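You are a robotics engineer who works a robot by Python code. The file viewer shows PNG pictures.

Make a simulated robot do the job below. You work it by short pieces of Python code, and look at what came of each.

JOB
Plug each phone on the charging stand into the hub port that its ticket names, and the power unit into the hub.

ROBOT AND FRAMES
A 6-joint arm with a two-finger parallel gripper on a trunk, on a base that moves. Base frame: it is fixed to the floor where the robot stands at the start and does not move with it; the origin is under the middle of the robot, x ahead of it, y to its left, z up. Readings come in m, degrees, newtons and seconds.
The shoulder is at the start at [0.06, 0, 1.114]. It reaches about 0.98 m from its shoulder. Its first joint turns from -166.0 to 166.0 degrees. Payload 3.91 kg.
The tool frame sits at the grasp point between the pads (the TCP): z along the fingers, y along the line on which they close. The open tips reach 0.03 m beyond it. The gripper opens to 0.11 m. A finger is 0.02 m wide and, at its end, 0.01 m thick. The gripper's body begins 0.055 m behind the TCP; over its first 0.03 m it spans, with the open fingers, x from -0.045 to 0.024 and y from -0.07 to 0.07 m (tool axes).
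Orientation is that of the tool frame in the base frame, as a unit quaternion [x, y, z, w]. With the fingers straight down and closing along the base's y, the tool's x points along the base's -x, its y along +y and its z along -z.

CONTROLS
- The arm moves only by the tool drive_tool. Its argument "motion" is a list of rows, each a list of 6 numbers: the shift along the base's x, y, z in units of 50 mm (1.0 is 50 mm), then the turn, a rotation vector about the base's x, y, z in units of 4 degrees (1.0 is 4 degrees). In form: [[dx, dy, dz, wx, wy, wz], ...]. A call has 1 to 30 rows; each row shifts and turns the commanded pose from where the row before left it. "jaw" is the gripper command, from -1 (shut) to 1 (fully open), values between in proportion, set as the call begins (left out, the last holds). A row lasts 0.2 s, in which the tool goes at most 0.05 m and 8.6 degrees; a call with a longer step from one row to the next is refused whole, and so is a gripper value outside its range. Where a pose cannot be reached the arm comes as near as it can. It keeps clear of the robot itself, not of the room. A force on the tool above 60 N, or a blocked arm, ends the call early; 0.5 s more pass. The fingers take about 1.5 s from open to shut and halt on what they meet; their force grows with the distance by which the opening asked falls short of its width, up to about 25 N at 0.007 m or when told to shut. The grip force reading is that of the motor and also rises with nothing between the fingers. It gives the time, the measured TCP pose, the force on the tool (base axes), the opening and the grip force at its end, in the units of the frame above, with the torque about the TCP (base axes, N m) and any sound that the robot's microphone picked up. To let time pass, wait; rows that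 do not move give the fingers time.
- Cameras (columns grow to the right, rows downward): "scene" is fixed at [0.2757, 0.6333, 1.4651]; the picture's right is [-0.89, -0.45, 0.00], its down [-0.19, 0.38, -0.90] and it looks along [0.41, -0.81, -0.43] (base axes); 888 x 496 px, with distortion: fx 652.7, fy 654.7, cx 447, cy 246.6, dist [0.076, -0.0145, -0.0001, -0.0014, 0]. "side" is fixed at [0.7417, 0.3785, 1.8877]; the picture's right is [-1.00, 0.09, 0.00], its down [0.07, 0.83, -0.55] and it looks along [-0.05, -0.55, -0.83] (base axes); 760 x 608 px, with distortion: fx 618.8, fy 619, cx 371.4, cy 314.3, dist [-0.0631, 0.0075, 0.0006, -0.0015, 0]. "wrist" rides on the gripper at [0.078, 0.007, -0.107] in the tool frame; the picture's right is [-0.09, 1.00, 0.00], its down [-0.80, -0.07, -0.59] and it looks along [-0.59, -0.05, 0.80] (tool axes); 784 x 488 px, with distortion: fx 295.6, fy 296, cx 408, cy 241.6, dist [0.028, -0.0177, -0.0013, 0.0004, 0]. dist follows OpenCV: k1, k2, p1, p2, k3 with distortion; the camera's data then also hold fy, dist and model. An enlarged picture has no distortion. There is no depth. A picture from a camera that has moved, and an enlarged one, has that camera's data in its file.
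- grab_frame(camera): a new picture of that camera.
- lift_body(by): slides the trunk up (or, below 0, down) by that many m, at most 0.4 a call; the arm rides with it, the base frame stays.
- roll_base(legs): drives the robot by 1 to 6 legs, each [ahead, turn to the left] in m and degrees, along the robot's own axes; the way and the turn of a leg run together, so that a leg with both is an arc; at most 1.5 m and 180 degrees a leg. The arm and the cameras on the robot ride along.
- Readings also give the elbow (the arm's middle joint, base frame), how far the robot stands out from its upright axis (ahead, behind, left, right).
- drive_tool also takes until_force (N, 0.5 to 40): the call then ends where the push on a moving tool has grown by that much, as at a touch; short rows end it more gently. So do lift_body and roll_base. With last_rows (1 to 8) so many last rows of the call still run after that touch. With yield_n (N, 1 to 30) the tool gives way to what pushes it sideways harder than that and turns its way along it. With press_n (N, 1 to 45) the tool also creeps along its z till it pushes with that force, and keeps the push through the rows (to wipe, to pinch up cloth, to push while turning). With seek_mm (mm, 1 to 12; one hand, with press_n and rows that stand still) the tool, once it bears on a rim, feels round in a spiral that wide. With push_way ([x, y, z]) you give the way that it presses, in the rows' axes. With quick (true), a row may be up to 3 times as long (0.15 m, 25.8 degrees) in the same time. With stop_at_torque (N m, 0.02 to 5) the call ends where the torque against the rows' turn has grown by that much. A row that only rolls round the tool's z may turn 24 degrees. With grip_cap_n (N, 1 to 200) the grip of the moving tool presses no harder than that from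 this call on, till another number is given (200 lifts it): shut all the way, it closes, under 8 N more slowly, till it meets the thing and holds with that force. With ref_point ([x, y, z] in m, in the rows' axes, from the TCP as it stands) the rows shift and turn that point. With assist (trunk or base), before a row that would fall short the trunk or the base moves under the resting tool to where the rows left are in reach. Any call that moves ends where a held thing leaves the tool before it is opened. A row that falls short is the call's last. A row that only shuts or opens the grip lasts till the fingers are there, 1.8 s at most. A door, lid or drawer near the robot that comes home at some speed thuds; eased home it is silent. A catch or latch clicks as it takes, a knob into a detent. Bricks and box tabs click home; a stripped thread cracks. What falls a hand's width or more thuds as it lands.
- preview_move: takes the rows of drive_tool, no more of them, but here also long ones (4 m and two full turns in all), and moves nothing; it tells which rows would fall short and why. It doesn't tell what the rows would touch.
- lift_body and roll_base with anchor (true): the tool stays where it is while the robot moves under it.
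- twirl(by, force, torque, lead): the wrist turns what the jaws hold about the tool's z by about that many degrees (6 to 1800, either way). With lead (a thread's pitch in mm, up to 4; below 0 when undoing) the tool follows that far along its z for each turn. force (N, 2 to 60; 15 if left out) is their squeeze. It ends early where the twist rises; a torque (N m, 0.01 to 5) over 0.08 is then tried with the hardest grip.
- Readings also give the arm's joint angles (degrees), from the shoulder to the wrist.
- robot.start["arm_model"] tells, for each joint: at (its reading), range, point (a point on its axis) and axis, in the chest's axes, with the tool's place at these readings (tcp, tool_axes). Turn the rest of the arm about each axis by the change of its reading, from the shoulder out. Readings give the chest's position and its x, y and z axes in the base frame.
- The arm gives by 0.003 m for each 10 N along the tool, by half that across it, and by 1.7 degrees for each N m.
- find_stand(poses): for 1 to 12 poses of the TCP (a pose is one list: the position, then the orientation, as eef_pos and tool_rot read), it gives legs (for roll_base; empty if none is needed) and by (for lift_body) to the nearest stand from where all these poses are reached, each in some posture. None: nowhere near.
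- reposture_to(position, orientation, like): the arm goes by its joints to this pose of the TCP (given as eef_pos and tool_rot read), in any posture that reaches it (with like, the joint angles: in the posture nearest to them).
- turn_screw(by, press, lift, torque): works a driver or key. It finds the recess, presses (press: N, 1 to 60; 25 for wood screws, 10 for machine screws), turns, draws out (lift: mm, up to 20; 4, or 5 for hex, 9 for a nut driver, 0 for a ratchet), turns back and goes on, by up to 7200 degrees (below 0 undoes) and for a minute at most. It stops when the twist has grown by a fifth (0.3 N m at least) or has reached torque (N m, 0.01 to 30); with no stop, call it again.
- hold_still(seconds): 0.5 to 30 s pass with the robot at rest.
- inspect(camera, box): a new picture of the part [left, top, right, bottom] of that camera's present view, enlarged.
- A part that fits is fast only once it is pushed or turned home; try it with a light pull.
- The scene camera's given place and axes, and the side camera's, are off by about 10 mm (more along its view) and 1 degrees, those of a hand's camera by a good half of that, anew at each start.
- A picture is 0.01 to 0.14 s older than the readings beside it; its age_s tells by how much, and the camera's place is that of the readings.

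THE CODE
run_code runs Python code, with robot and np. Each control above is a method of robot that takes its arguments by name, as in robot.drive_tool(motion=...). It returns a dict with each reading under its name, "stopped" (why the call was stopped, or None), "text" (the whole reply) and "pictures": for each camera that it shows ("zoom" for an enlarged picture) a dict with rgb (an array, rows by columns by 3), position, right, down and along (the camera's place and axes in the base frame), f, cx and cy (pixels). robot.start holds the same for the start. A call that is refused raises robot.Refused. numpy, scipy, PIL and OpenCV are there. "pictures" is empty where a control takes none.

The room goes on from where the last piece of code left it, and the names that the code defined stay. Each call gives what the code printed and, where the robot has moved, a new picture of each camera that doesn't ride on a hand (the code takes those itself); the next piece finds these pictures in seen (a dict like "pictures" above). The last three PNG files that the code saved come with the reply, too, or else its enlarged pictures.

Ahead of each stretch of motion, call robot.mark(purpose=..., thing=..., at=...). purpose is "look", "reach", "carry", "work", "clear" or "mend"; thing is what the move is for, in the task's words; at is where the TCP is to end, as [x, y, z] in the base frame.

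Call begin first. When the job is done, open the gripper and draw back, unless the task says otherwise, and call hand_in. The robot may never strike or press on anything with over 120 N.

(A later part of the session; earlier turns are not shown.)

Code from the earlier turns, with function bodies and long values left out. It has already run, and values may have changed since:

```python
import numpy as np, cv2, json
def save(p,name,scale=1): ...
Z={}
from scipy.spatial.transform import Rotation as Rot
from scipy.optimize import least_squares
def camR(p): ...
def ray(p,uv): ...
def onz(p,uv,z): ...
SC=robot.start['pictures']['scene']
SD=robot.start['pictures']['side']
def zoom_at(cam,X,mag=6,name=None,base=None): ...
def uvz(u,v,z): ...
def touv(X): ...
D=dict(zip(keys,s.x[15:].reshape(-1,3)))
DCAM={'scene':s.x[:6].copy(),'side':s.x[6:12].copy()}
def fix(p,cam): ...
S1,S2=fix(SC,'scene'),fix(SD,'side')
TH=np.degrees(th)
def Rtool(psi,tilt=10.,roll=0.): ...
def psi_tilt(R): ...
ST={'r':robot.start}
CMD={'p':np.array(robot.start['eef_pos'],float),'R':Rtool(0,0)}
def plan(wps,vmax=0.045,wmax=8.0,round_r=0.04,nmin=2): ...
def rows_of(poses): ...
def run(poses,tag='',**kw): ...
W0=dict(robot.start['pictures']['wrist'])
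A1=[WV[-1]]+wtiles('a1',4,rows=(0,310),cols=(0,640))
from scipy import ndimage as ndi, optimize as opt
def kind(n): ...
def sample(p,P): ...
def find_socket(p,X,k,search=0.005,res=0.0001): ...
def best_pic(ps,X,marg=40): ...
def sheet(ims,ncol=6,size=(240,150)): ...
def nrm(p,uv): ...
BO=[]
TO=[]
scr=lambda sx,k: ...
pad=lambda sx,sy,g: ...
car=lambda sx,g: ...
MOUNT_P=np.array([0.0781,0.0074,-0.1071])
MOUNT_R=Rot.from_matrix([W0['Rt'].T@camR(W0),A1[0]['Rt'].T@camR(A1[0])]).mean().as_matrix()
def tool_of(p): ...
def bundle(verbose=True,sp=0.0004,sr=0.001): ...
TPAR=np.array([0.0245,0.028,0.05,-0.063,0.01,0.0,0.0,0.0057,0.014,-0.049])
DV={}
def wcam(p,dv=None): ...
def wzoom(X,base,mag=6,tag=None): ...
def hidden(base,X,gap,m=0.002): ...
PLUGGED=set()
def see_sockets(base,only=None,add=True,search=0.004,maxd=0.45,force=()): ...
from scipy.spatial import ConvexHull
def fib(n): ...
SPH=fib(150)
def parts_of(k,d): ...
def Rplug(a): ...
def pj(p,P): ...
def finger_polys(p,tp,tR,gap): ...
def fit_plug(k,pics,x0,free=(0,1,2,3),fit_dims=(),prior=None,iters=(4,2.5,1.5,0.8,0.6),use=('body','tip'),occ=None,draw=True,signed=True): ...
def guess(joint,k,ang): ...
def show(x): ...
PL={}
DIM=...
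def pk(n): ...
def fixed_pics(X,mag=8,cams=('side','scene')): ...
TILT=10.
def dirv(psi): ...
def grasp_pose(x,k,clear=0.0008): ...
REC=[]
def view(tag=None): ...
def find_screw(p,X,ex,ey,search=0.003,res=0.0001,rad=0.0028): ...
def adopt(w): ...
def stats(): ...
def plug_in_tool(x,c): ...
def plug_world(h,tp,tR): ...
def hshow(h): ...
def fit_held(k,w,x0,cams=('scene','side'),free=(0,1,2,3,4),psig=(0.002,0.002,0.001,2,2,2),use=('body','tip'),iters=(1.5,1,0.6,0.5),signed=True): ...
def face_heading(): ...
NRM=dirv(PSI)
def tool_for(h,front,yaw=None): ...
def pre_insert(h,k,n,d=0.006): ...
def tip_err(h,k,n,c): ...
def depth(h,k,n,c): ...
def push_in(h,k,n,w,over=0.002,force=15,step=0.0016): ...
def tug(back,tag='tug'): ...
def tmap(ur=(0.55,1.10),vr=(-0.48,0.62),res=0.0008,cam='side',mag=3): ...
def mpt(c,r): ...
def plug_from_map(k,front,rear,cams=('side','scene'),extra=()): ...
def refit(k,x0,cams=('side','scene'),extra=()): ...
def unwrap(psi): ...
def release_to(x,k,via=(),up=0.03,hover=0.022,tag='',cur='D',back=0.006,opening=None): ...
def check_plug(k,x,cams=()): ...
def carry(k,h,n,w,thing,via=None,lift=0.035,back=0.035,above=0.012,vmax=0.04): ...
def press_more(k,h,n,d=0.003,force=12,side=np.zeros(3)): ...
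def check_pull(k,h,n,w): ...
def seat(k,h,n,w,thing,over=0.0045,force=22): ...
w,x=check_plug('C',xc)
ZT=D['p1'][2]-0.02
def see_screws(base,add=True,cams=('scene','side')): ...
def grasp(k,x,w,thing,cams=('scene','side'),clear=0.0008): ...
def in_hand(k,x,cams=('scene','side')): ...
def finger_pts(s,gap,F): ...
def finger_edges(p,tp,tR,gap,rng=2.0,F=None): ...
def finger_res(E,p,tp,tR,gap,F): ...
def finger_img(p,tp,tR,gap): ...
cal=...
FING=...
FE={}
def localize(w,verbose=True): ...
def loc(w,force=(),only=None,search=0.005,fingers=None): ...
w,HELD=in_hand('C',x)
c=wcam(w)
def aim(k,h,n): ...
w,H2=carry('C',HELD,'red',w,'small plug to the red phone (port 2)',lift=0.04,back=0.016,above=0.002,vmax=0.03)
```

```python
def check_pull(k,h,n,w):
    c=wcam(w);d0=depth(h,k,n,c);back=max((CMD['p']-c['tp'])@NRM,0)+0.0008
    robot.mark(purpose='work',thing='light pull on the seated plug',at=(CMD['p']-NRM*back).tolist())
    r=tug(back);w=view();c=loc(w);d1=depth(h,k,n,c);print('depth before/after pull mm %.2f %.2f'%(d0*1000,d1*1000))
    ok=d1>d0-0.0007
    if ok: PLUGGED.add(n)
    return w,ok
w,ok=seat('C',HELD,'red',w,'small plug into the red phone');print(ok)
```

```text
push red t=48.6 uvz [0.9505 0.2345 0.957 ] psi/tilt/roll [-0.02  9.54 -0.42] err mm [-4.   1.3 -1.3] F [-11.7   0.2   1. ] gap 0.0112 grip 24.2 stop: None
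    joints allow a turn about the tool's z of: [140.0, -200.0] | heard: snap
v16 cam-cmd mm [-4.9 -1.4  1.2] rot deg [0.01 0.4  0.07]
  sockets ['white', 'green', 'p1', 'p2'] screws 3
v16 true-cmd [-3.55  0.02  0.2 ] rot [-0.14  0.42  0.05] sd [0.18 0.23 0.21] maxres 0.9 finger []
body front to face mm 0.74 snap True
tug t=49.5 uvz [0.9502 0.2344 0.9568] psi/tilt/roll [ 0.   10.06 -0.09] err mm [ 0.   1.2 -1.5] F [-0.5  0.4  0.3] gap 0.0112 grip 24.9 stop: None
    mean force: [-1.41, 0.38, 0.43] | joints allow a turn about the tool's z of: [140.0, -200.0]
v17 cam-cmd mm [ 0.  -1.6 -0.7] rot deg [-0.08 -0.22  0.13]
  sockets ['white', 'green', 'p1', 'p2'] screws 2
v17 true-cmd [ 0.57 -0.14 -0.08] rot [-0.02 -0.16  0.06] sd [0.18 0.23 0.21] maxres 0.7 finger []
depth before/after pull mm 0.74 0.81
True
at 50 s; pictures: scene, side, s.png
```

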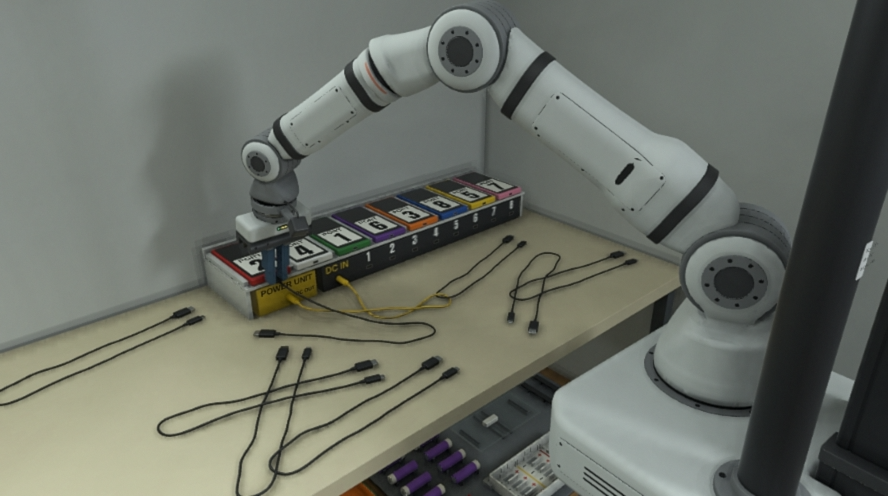

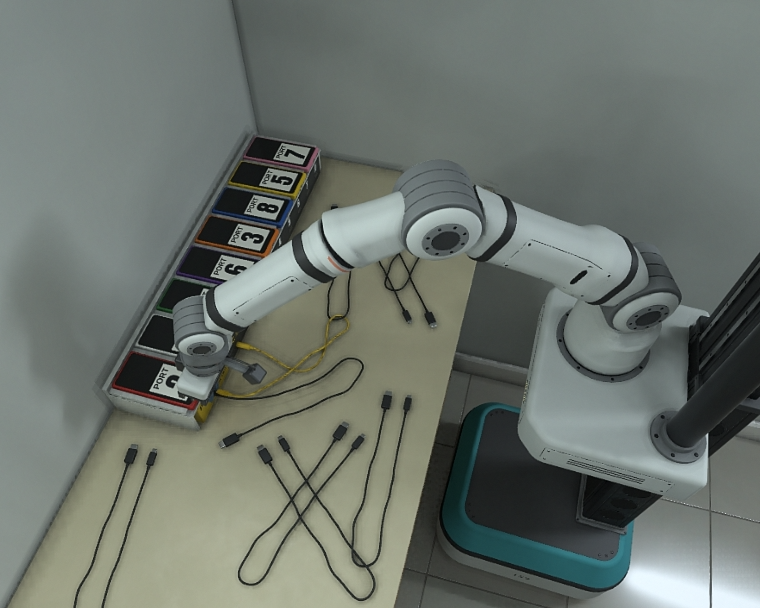

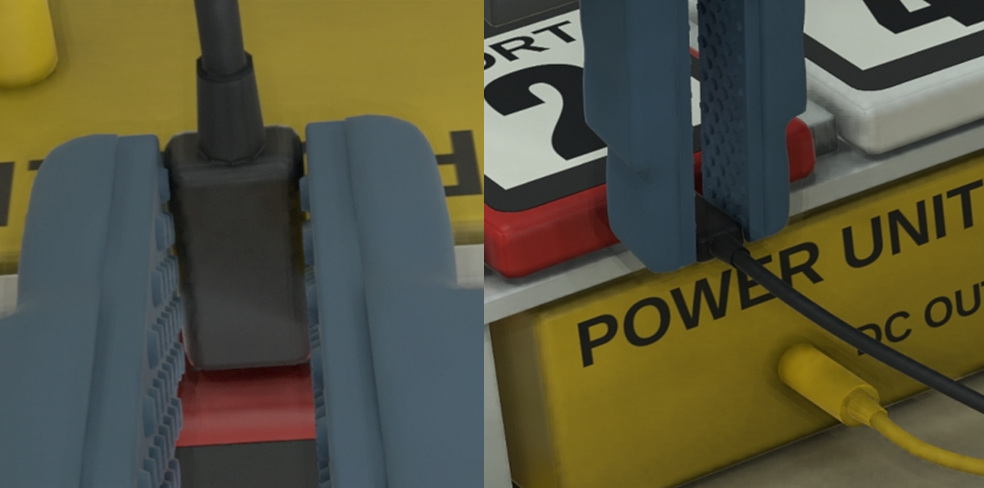

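```python
robot.mark(purpose='work',thing='light pull on the seated plug',at=(CMD['p']-NRM*0.0012).tolist())
r=run([(CMD['p']-NRM*0.0012,CMD['R'])]*3,'tug')
w=view();c=loc(w);print(depth(HELD,'C','red',c))
n='red';save(np.hstack([(255*(wzoom(D[n]-0.012*NRM,w,6)['rgb'][:,150:634]/255.)**0.7).astype(np.uint8),zoom_at('scene',D[n]-0.02*NRM,8,base=S1)['rgb'][:488,200:700]]),'s.png')
x,o=refit('A',PL['k2a']);save(o['img'],'b.png')
```

```text
tug t=50.2 uvz [0.9495 0.2328 0.9579] psi/tilt/roll [-0.12 10.3  -0.15] err mm [ 0.6 -0.4 -0.4] F [ 1.  -0.1  0.5] gap 0.0112 grip 25.4 stop: None
    mean force: [1.15, -0.18, 0.5] | joints allow a turn about the tool's z of: [140.0, -200.0]
v18 cam-cmd mm [-0.8 -0.7 -0.1] rot deg [-0.03 -0.41 -0.03]
  sockets ['white', 'green', 'p1', 'p2'] screws 2
v18 true-cmd [ 0.91 -0.39 -0.15] rot [-0.02 -0.38  0.03] sd [0.18 0.23 0.21] maxres 0.6 finger []
6.092409208177603e-05
plug [ 0.9189  0.2914  0.8641 45.8705  0.      0.    ] edges [103, 95] inl 0.82
at 50 s; pictures: scene, side, s.png, b.png
```

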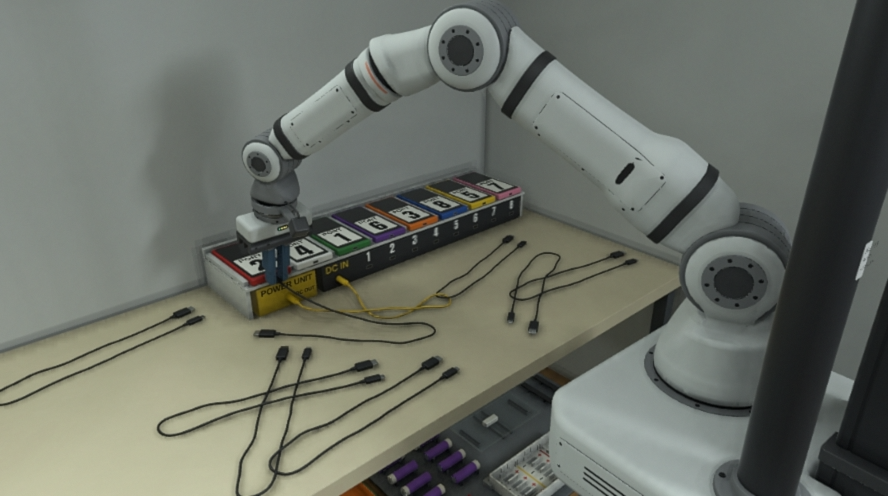

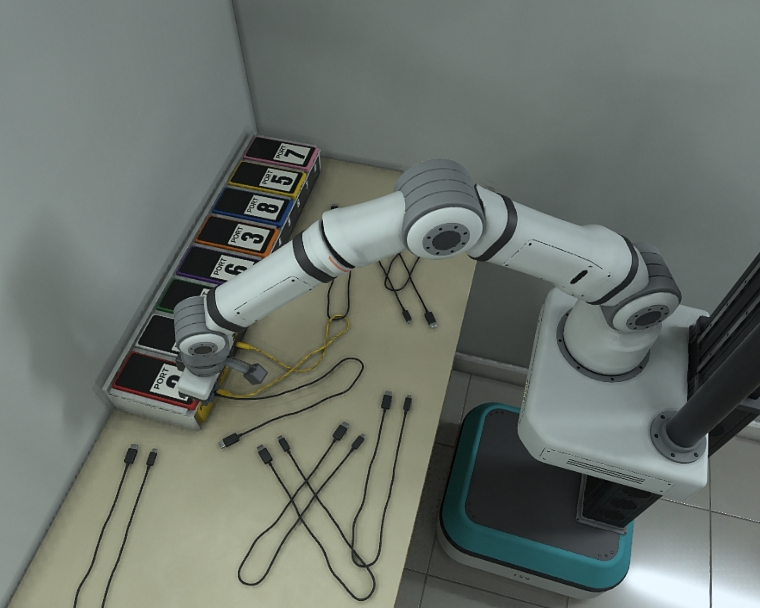

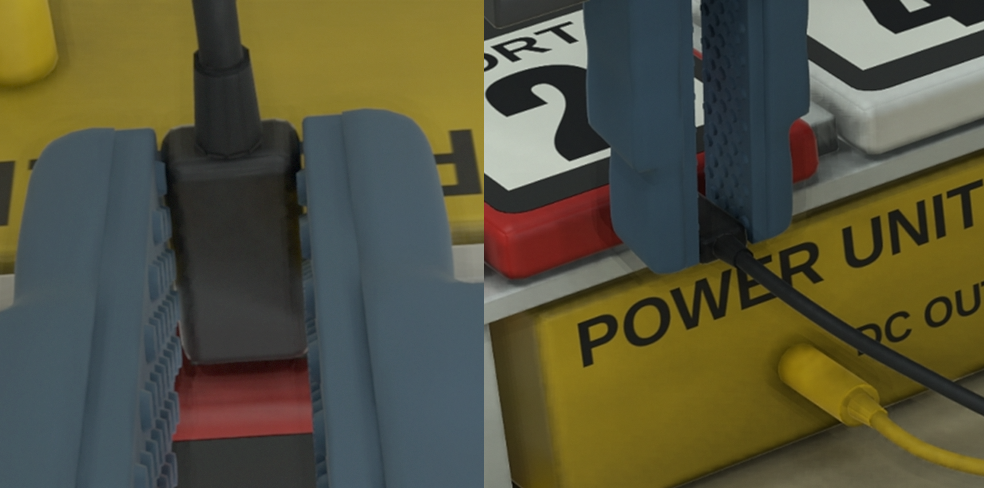

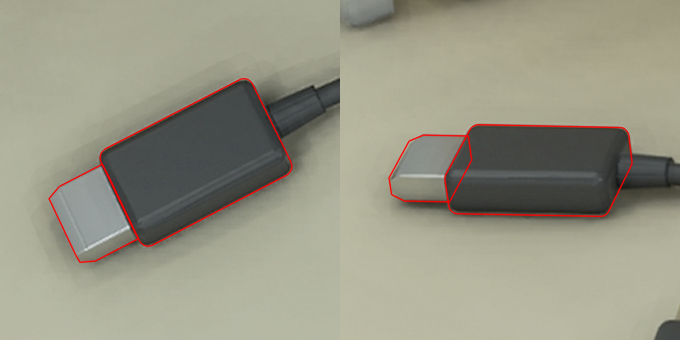

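```python
PLUGGED.add('red')
g=grasp_pose(x,'A')
r=release_to(x,'A',tag='wide plug of the red phone\'s cable',cur='C',up=0.018,back=0.004,via=[(g+[0,0,0.078],unwrap(x[3])-8,TILT)])
w,x=check_plug('A',x)
```

```text
open t=51.0 uvz [0.9496 0.2328 0.9575] psi/tilt/roll [-0.13 10.32 -0.27] err mm [ 0.7 -0.3 -0.8] F [-0.9 -0.  -1. ] gap 0.0238 grip 0.1 stop: None
    mean force: [0.44, -0.37, 0.09] | joints allow a turn about the tool's z of: [140.0, -200.0]
pre wide plug of the red phone's cable t=53.3 uvz [0.9066 0.2749 0.9136] psi/tilt/roll [46.09 10.17 -0.24] err mm [ 1.6 -2.2 -0.5] F [-0.2  0.8  0.6] gap 0.0278 grip 0.0 stop: None
    joints allow a turn about the tool's z of: [190.0, -150.0]
v19 cam-cmd mm [ 1.5 -0.4  0.1] rot deg [ 0.06 -0.31  0.1 ]
  sockets [] screws 0
v19 true-cmd [ 1.79 -1.82  0.02] rot [ 0.   -0.3   0.17] sd [0.2  0.17 0.24] maxres 0.0 finger [(37, 0.14), (83, 0.09)]
was [ 0.9189  0.2914  0.8641 45.8705  0.      0.    ] 
now [ 0.9192  0.2912  0.8641 45.834   0.      0.    ] edges [101] inl 0.81
at 53 s; pictures: scene, side, a.png
```

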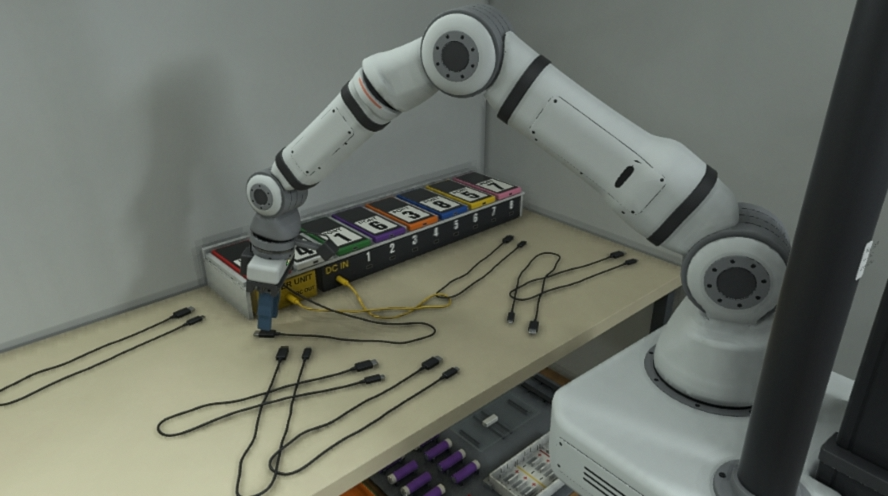

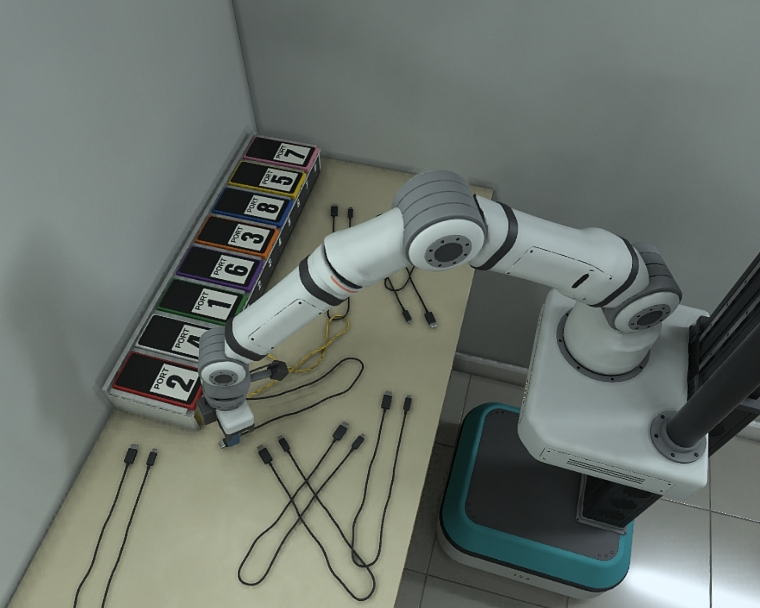

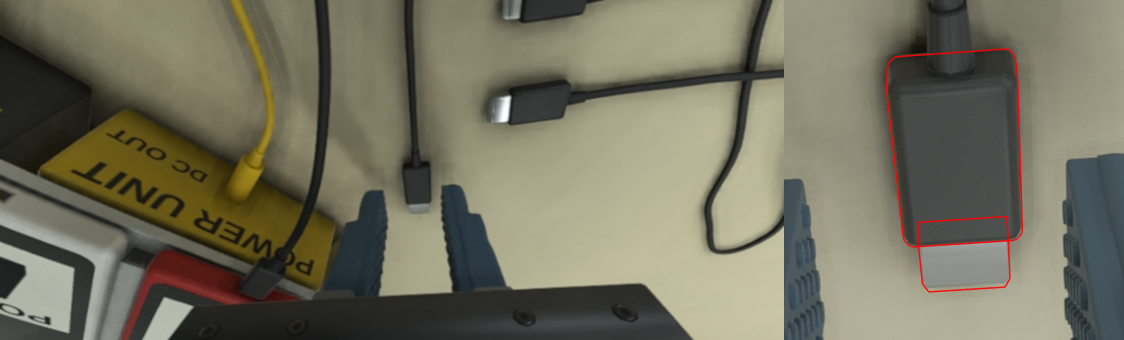

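```python
w,HELD=grasp('A',x,w,'wide plug of the red phone\'s cable')
def carry(k,h,n,w,thing,via=None,lift=(0,0,0.035),back=0.035,above=0.012,vmax=0.04,rr=0.03):
    adopt(w);tp,ps,ti,ro=pre_insert(h,k,n);robot.mark(purpose='carry',thing=thing,at=tp.tolist())
    p0=CMD['p'];a0=unwrap(psi_tilt(CMD['R'])[0])
    P=[p0,p0+uvz(*lift)]+[uvz(v[0],v[1],ZT+v[2]) for v in (via or [])]+[tp-NRM*back+[0,0,above],tp]
    L=np.r_[0,np.cumsum(np.linalg.norm(np.diff(P,axis=0),axis=1))];fr=np.interp(L,[0,L[1],L[-2],L[-1]],[0,min(0.1,8/max(abs(ps-a0),1)),1-min(0.1,4/max(abs(ps-a0),1)),1])
    wps=[(P[i],a0+(ps-a0)*fr[i],TILT+(ti-TILT)*fr[i],ro*fr[i]) for i in range(1,len(P))]
    poses=plan(wps,round_r=rr,vmax=vmax)
    if len(poses)<=30:
        t=robot.preview_move(motion=rows_of(poses))['text']
        if 'every row is in reach' not in t: raise RuntimeError(t)
    r=run(poses,'to '+n)
    return aim(k,h,n)
assert abs(hshow(HELD)[2]+27.8)<1.2 and abs(hshow(HELD)[1])<0.5
w,H2=carry('A',HELD,'p2',w,'wide plug to hub port 2',lift=(-0.015,0.0,0.055),via=[(0.85,0.19,0.10),(0.85,0.03,0.09)],back=0.04,above=0.015)
```

```text
down t=54.8 uvz [0.9031 0.2775 0.893 ] psi/tilt/roll [45.98 10.3  -0.14] err mm [-2.1  0.6  0.9] F [0.5 0.2 0.1] gap 0.0278 grip 0.1 stop: None
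    joints allow a turn about the tool's z of: [190.0, -150.0]
close t=55.6 uvz [0.9034 0.2776 0.8926] psi/tilt/roll [45.98 10.3  -0.14] err mm [-1.8  0.7  0.5] F [-0.  -0.4  0.4] gap 0.0148 grip 24.8 stop: None
    mean force: [0.09, 0.08, -0.22] | joints allow a turn about the tool's z of: [190.0, -150.0]
v20 cam-cmd mm [-2.4  2.  -0.4] rot deg [-0.01 -0.23  0.14]
  sockets [] screws 0
v20 true-cmd [-1.61  1.42  0.3 ] rot [ 0.06 -0.27  0.15] sd [0.2  0.17 0.26] maxres 0.0 finger [(35, 0.08), (69, 0.11)]
finger clearance mm 1.08 expected in hand [ 19.99   0.   -28.56   0.    -0.23   0.16]
plug [ 0.9178  0.2928  0.8641 45.9999  0.      0.    ] in hand [ 20.23  -0.05 -28.45   0.02  -0.23   0.16] edges [50, 45, 68] inl 0.77
to p2 t=58.7 uvz [ 0.9348 -0.0256  0.9104] psi/tilt/roll [ 0.13 10.49  0.09] err mm [ 1.6 -0.1  2. ] F [-0.4 -0.5 -0.3] gap 0.0148 grip 25.3 stop: None
    joints allow a turn about the tool's z of: [170.0, -170.0]
v21 cam-cmd mm [ 2.2 -0.1  2.2] rot deg [ 0.2  -0.33  0.09]
  sockets ['blue', 'p1', 'p2', 'p3', 'p4', 'p5', 'p6'] screws 3
v21 true-cmd [0.71 0.58 2.48] rot [ 0.17 -0.25  0.11] sd [0.08 0.06 0.09] maxres 71.2 finger []
tip-socket mm (ahead,left,up) [-5.17  0.73  2.61] yaw,pitch,roll [0.11 0.25 0.17]
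plug [ 0.9544 -0.0249  0.8822  0.2215 -1.4167  0.1745] in hand [ 20.25   0.   -28.86   0.31  -1.89   0.16] edges [53, 7] inl 0.83
tip-socket mm (ahead,left,up) [-5.15  0.83  1.93] yaw,pitch,roll [ 0.4  -1.42  0.17]
at 59 s; pictures: scene, side, g.png, a.png
```

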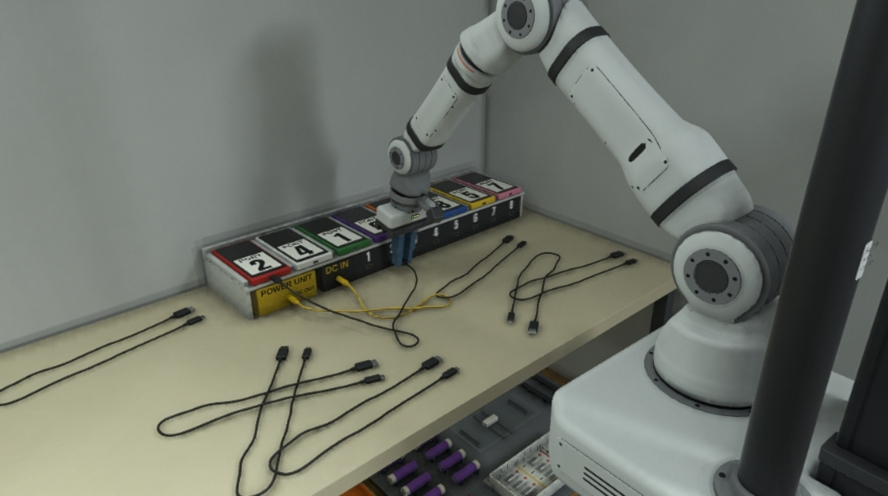

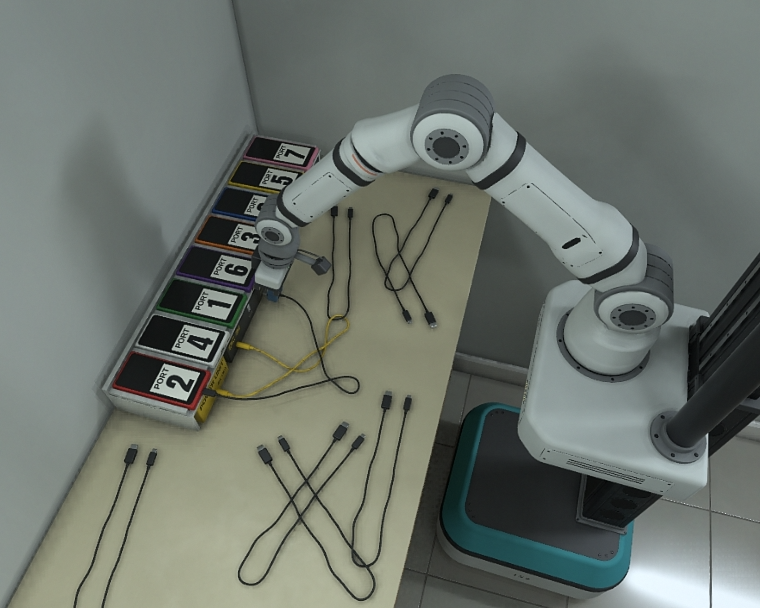

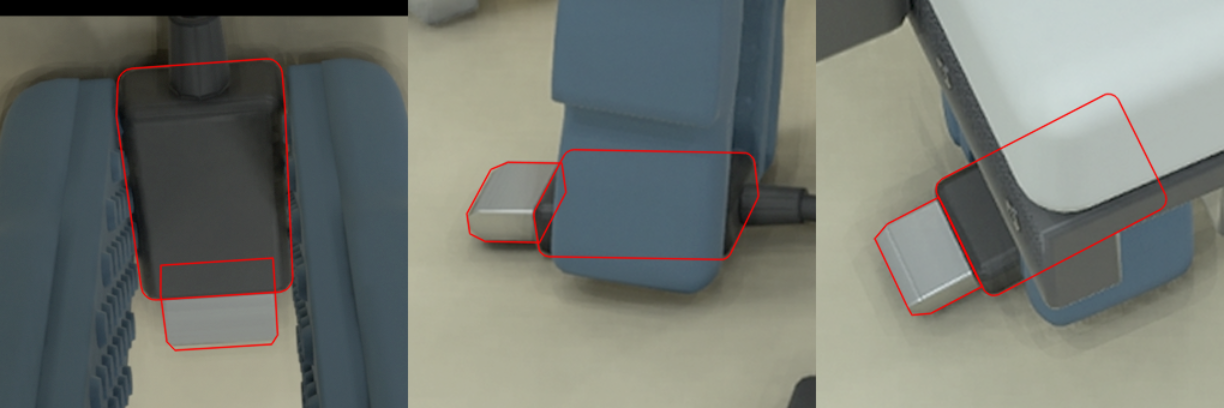

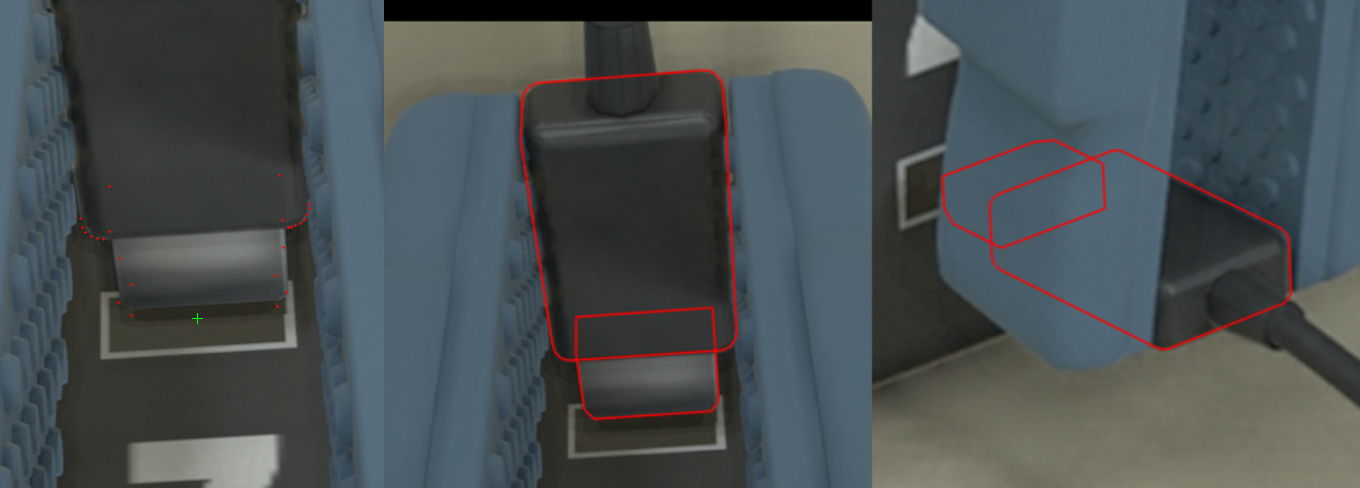

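```python
def prune(w,thr=4.0):
    for _ in range(4):
        c=wcam(w);R=camR(c);worst=None
        for i,o in enumerate(BO):
            if o[1]==w['tag']:
                k=(D[o[2]]-c['position'])@R;e=np.abs((k[:2]/k[2]-o[3])/o[4]).max()
                if e>thr and (worst is None or e>worst[0]): worst=(e,i)
        if worst is None: break
        print('  drop',BO[worst[1]][2],round(worst[0],1));del BO[worst[1]];localize(w,False)
_loc=loc
def loc(w,**kw):
    c=_loc(w,**kw);n0=len(BO);prune(w)
    return localize(w) if len(BO)!=n0 else c
prune(w);c=localize(w);tip_err(HELD,'A','p2',c)
def near(k,h,n,w,d=0.0018,gain=1.0):
    c=wcam(w);CMD['p']=CMD['p']+gain*(c['tp']-CMD['p']);CMD['R']=c['tR'].copy();tp,ps,ti,ro=pre_insert(h,k,n,d)
    robot.mark(purpose='work',thing='plug into its socket '+n,at=tool_for(h,D[n])[0].tolist())
    R=Rtool(ps,ti,ro);r=run([(tp-NRM*0.001,R),(tp,R)],'near')
    w=view();c=loc(w);tip_err(h,k,n,c);return w
w=near('A',HELD,'p2',w)
```

```text
drop p2 71.2
v21 true-cmd [0.64 0.65 2.46] rot [ 0.16 -0.25  0.12] sd [0.08 0.06 0.08] maxres 0.6 finger []
tip-socket mm (ahead,left,up) [-5.24  0.79  2.59] yaw,pitch,roll [0.11 0.25 0.16]
near t=59.4 uvz [ 0.9367 -0.0254  0.9069] psi/tilt/roll [-0.13 10.21 -0.29] err mm [-0.7  0.1 -1.5] F [ 0.3 -0.3  0.9] gap 0.0148 grip 25.4 stop: None
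    joints allow a turn about the tool's z of: [170.0, -170.0]
v22 cam-cmd mm [-0.9 -0.1  0. ] rot deg [-0.12  0.1   0.13]
  sockets ['blue', 'p1', 'p3', 'p4', 'p5', 'p6'] screws 3
v22 true-cmd [-1.09  0.11 -0.75] rot [-0.17  0.08  0.09] sd [0.07 0.05 0.08] maxres 0.5 finger []
tip-socket mm (ahead,left,up) [-2.92  0.07 -0.79] yaw,pitch,roll [ 0.09 -0.08 -0.17]
at 59 s; pictures: scene, side, 385_zoom.png, 386_zoom.png, 387_zoom.png
```

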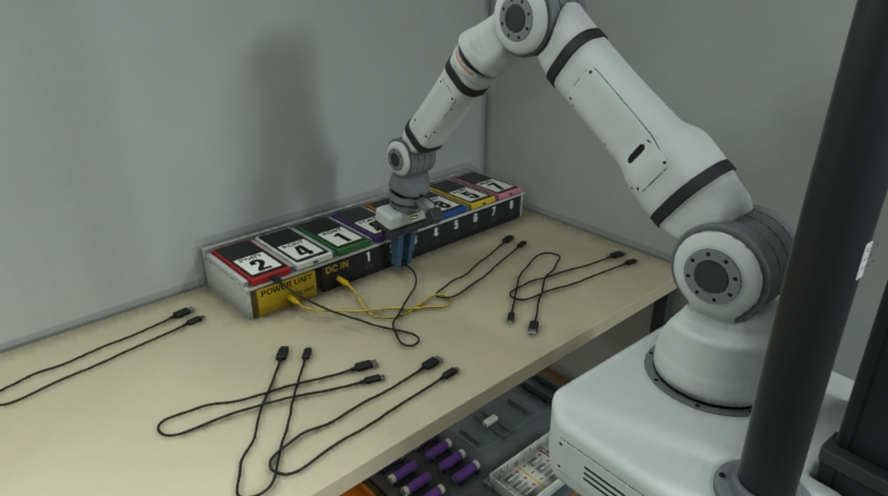

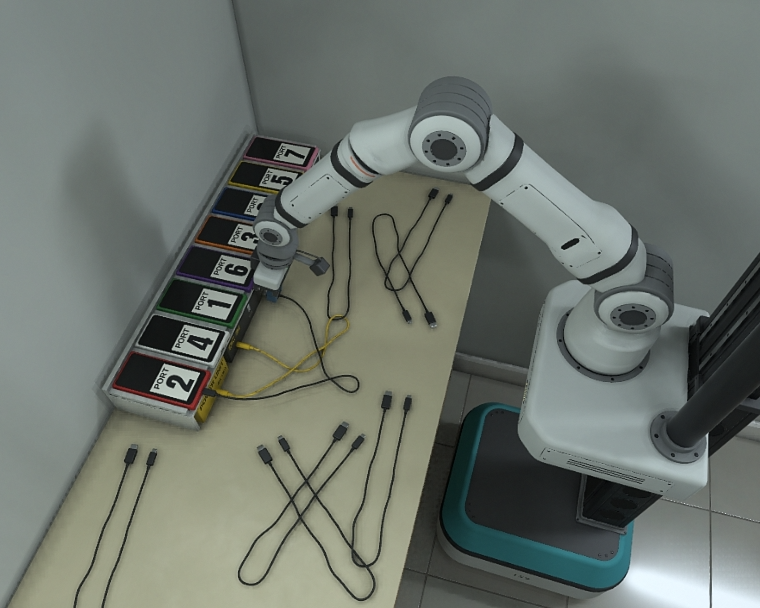

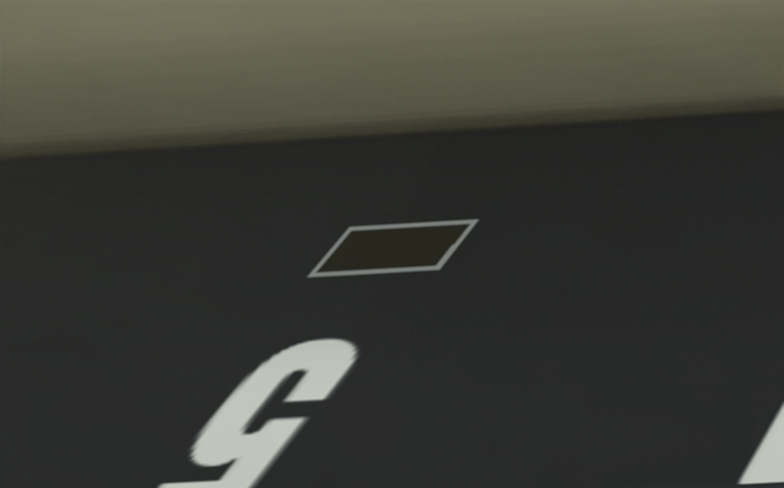

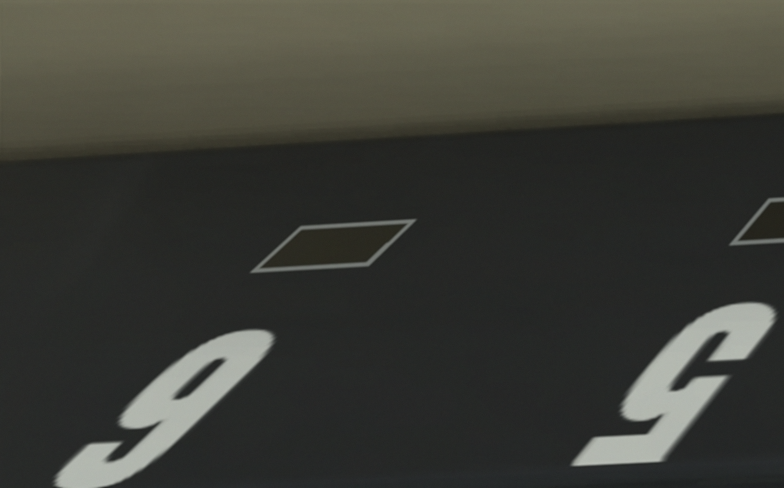

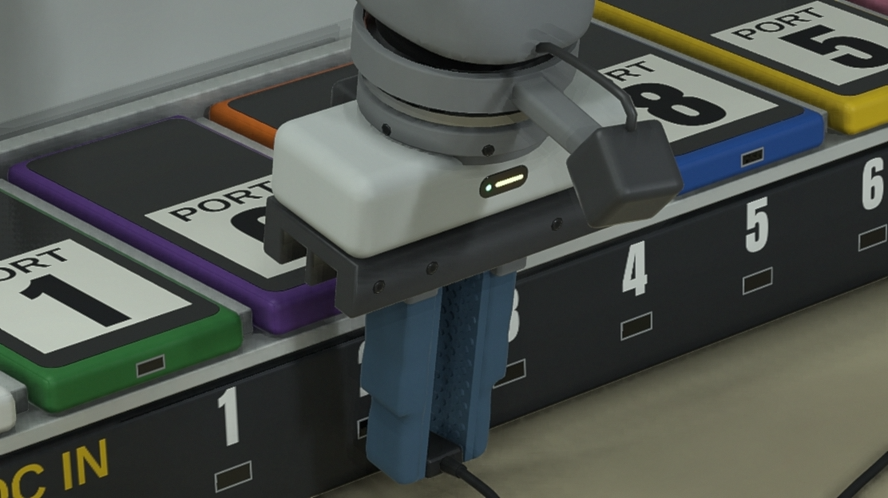

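```python
def push_in(h,k,n,w,over=0.0045,force=22,step=0.0016,gain=0.7):
    c=wcam(w);tp,ps,ti,ro=tool_for(h,D[n]);R=Rtool(ps,ti,ro)
    CMD['p']=CMD['p']+gain*(c['tp']-CMD['p']);CMD['R']=Rot.from_rotvec(0.5*Rot.from_matrix(c['tR']@CMD['R'].T).as_rotvec()).as_matrix()@CMD['R']
    dist=(tp-CMD['p'])@NRM;free=dist-DIM[k][4]
    first=max(free-0.003,0.0005);ss=list(np.linspace(first,dist+over,int(np.ceil((dist+over-first)/step))+1))
    return run([(tp-NRM*(dist-s_),R) for s_ in ss],'push '+n,until_force=force)
def check_pull(k,h,n,w):
    c=wcam(w);d0=depth(h,k,n,c);back=max((CMD['p']-c['tp'])@NRM,0)+(0.002 if k=='C' else 0.0012)
    robot.mark(purpose='work',thing='light pull on the seated plug',at=(CMD['p']-NRM*back).tolist())
    a=wzoom(D[n]-0.004*NRM,w,10)
    r=tug(back);w=view();c=loc(w);d1=depth(h,k,n,c);print('depth before/after pull mm %.2f %.2f'%(d0*1000,d1*1000))
    ok=d1>d0-(0.002 if k=='C' else 0.0007)
    if ok: PLUGGED.add(n)
    return w,ok
def seat(k,h,n,w,thing,over=0.0045,force=22):
    robot.mark(purpose='work',thing=thing,at=tool_for(h,D[n])[0].tolist())
    r=push_in(h,k,n,w,over=over,force=force);snap='snap' in r['text'] or 'click' in r['text']
    w=view();c=loc(w);d0=depth(h,k,n,c);print('body front to face mm %.2f'%(d0*1000),'snap',snap)
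    ok=False;cr=lambda w:(255*(wzoom(D[n]-0.008*NRM,w,7)['rgb'][:,220:564]/255.)**0.7).astype(np.uint8);ims=[cr(w)]
    if d0<-0.0015 or not snap: print('NOT SEATED?')
    else: w,ok=check_pull(k,h,n,w);ims.append(cr(w))
    save(np.hstack(ims+[zoom_at('scene',D[n]-0.02*NRM,8,base=S1)['rgb'][:488,200:700]]),'s.png')
    return w,ok
w,ok=seat('A',HELD,'p2',w,'wide plug into hub port 2');print(ok)
save(tmap((0.55,1.02),(-0.48,0.52)),'m.png')
```

```text
push p2 t=61.8 uvz [ 0.9499 -0.025   0.9072] psi/tilt/roll [-0.02  9.65 -0.4 ] err mm [-3.1  0.5 -1.2] F [-8.2  1.7  1.5] gap 0.0148 grip 24.9 stop: None
    joints allow a turn about the tool's z of: [170.0, -170.0] | heard: snap
v23 cam-cmd mm [-3.6 -1.9  0.3] rot deg [-0.06  0.64  0.15]
  sockets ['blue', 'p1', 'p3', 'p4', 'p5', 'p6'] screws 3
v23 true-cmd [-4.15 -0.26 -0.43] rot [-0.14  0.64  0.17] sd [0.06 0.05 0.07] maxres 0.4 finger []
body front to face mm 0.04 snap True
tug t=62.7 uvz [ 0.9495 -0.0249  0.9069] psi/tilt/roll [-0.12 10.44 -0.24] err mm [ 1.9  0.6 -1.5] F [2.5 1.2 0.5] gap 0.0148 grip 25.1 stop: None
    mean force: [2.21, -0.54, -0.05] | joints allow a turn about the tool's z of: [170.0, -170.0]
v24 cam-cmd mm [ 1.9 -1.7 -1.2] rot deg [-0.07 -0.1  -0.02]
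  sockets ['blue', 'p1', 'p3', 'p4', 'p5', 'p6'] screws 3
v24 true-cmd [ 0.85 -0.24 -0.75] rot [-0.17 -0.11  0.1 ] sd [0.07 0.05 0.07] maxres 0.7 finger []
depth before/after pull mm 0.04 0.05
True
at 63 s; pictures: scene, side, s.png, m.png
```

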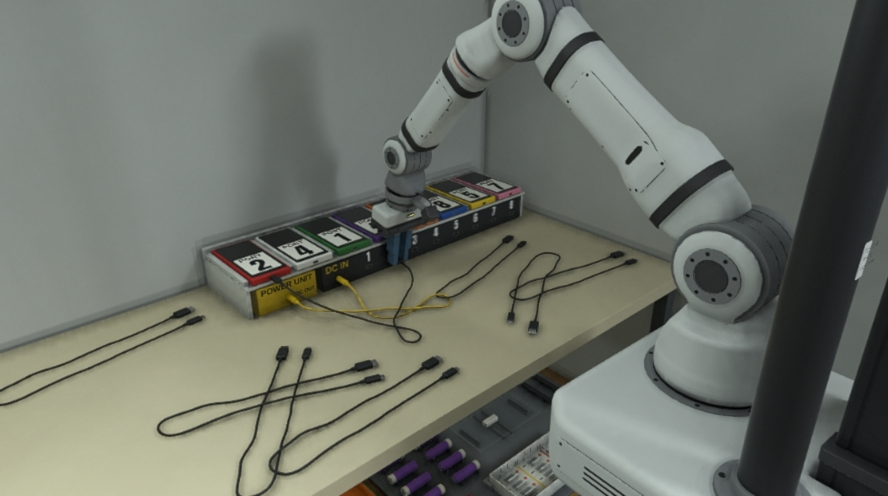

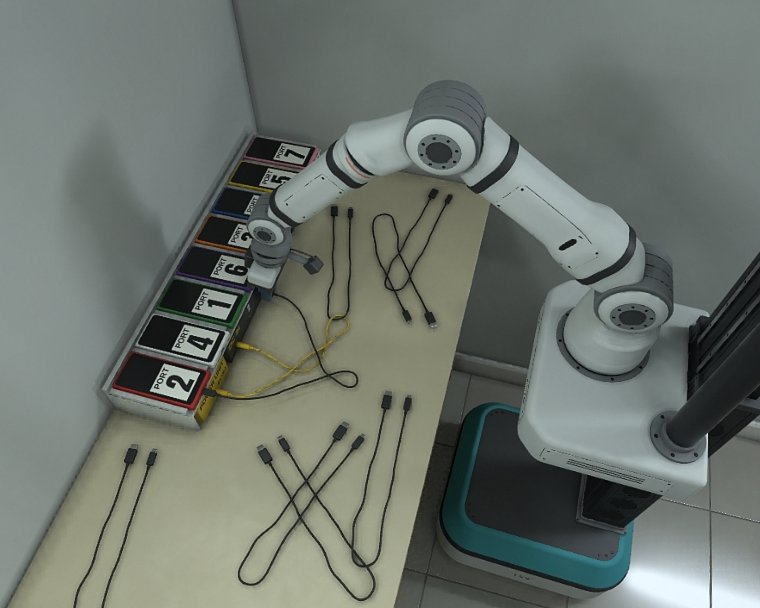

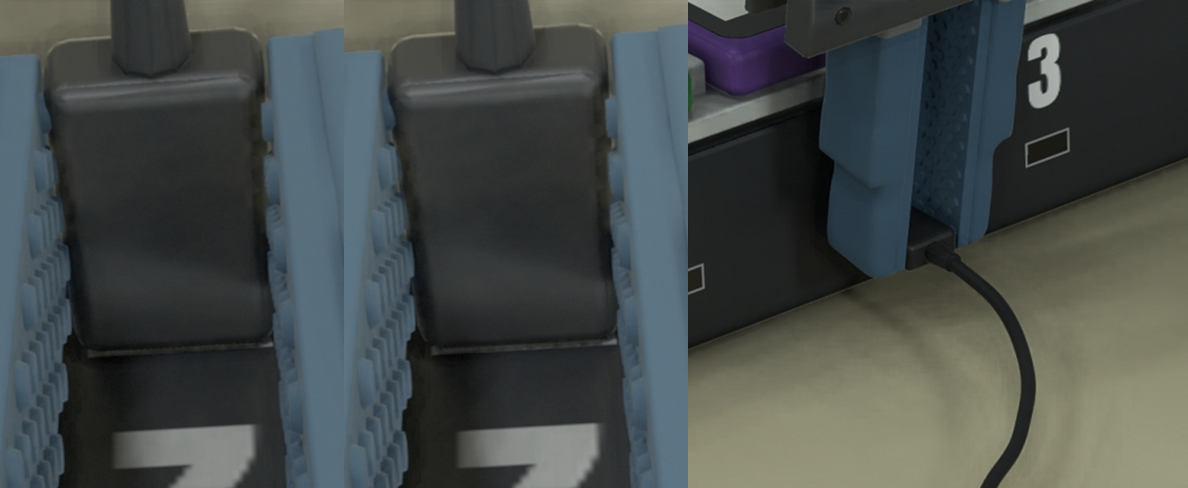

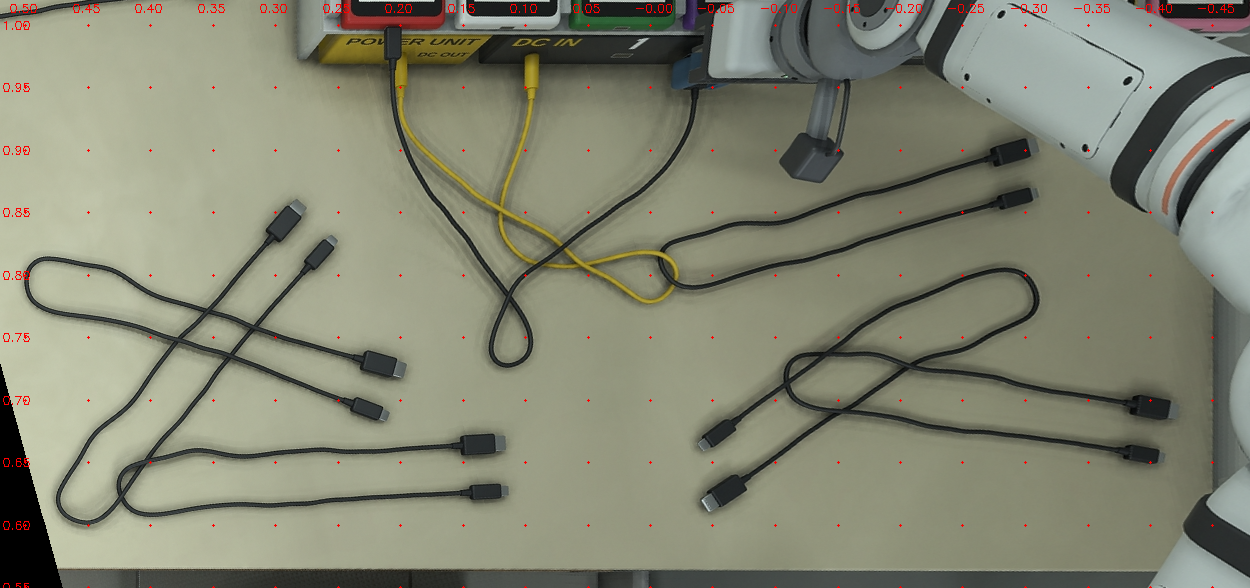

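```python
w1,w2,w3=fix(Z['w1'],'scene'),fix(Z['w2'],'side'),fix(Z['w3'],'scene')
print('table right edge',touv(onz(w3,(520,248),ZT)),touv(onz(w1,(410,329),ZT)))
o1,d1=ray(w1,(235,100));o2,d2=ray(w2,(163,115))
t=np.linalg.solve(np.array([d1[:2],-d2[:2]]).T,(o2-o1)[:2]);print('room corner',touv(o1+d1*t[0]))
HAND=np.array([[sx*0.025,sy*0.061,z] for sx in(-1,1) for sy in(-1,1) for z in(-0.055,-0.11)]+[[-0.046,sy*0.02,z] for sy in(-1,1) for z in(-0.065,-0.105)]+[[0.115,sy*0.025,z] for sy in(-1,1) for z in(-0.10,-0.15)]+[[0.066*np.cos(a),0.066*np.sin(a),-0.205] for a in np.arange(12)*np.pi/6])
def clearance(poses):
    P=np.array([touv(p+HAND@R.T) for p,R in poses]).reshape(-1,3)
    over=P[(P[:,0]>0.962)&(P[:,1]<0.29)]
    return dict(right_wall=round(P[:,1].min()+0.455,3),back_wall=round(1.148-P[:,0].max(),3),over_phones=round((over[:,2].min() if len(over) else 9)-(ZT+0.078),3))
_run=run
def run(poses,tag='',**kw):
    cl=clearance(poses)
    if min(cl['right_wall'],cl['back_wall'])<0.01 or cl['over_phones']<0.004: raise RuntimeError(str(cl))
    if len(poses)>8: print('   clearance',{k:float(v) for k,v in cl.items() if v<0.05})
    return _run(poses,tag,**kw)
x,o=refit('A',PL['k8a']);save(o['img'],'b.png')
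g=grasp_pose(x,'A');print(clearance([(g,Rtool(x[3]))]));tp,ps,ti,ro=tool_for(HELD,D['p8']);print(clearance([(tp,Rtool(ps,ti))]))
```

```text
table right edge [ 0.5635 -0.4533  0.86  ] [ 0.9913 -0.4559  0.86  ]
room corner [ 1.1461 -0.4631  0.9615]
plug [   0.6917   -0.4118    0.8643 -100.5089    0.        0.    ] edges [73, 77] inl 1.00
{'right_wall': np.float64(0.026), 'back_wall': np.float64(0.381), 'over_phones': np.float64(8.062)}
{'right_wall': np.float64(0.016), 'back_wall': np.float64(0.167), 'over_phones': np.float64(0.029)}
at 63 s; pictures: b.png
```

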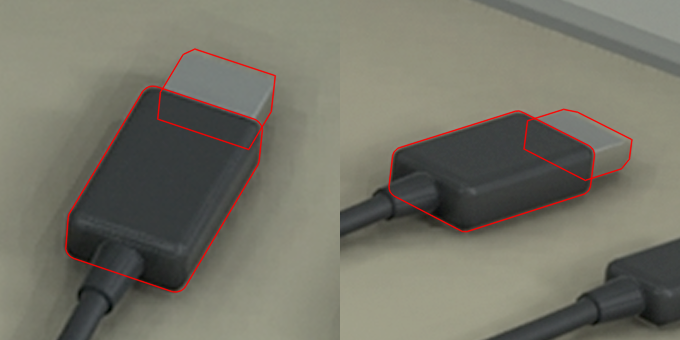

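```python
def W_(u,v,h,psi): return (uvz(u,v,ZT+h),psi+TH,TILT)
r=release_to(x,'A',tag='wide plug of the cable for the blue phone',cur='A',up=0.03,via=[W_(0.74,-0.31,0.09,-92)])
w,x=check_plug('A',x)
```

```text
open t=63.5 uvz [ 0.9469 -0.0261  0.9072] psi/tilt/roll [-0.12 10.44 -0.24] err mm [-0.8 -0.6 -1.2] F [-1.  -0.4  0.4] gap 0.0281 grip 0.1 stop: None
    mean force: [0.65, -0.17, -0.01] | joints allow a turn about the tool's z of: [170.0, -170.0]
   clearance {'right_wall': 0.026}
pre wide plug of the cable for the blue phone t=67.3 uvz [ 0.6959 -0.3944  0.9121] psi/tilt/roll [-100.19    9.85   -0.26] err mm [ 0.6 -2.3 -2. ] F [ 0.4 -0.3 -0.5] gap 0.0281 grip 0.0 stop: None
    joints allow a turn about the tool's z of: [90.0, -250.0]
v25 cam-cmd mm [-0.1 -2.6 -1.2] rot deg [0.04 0.21 0.16]
  sockets [] screws 7
v25 true-cmd [-0.36 -1.54 -1.81] rot [0.15 0.23 0.2 ] sd [0.09 0.29 0.2 ] maxres 0.6 finger [(96, 0.18), (101, 0.21)]
was [   0.6917   -0.4118    0.8643 -100.5089    0.        0.    ] 
now [   0.692    -0.4125    0.8643 -100.5779    0.        0.    ] edges [101] inl 0.89
at 67 s; pictures: scene, side, a.png
```

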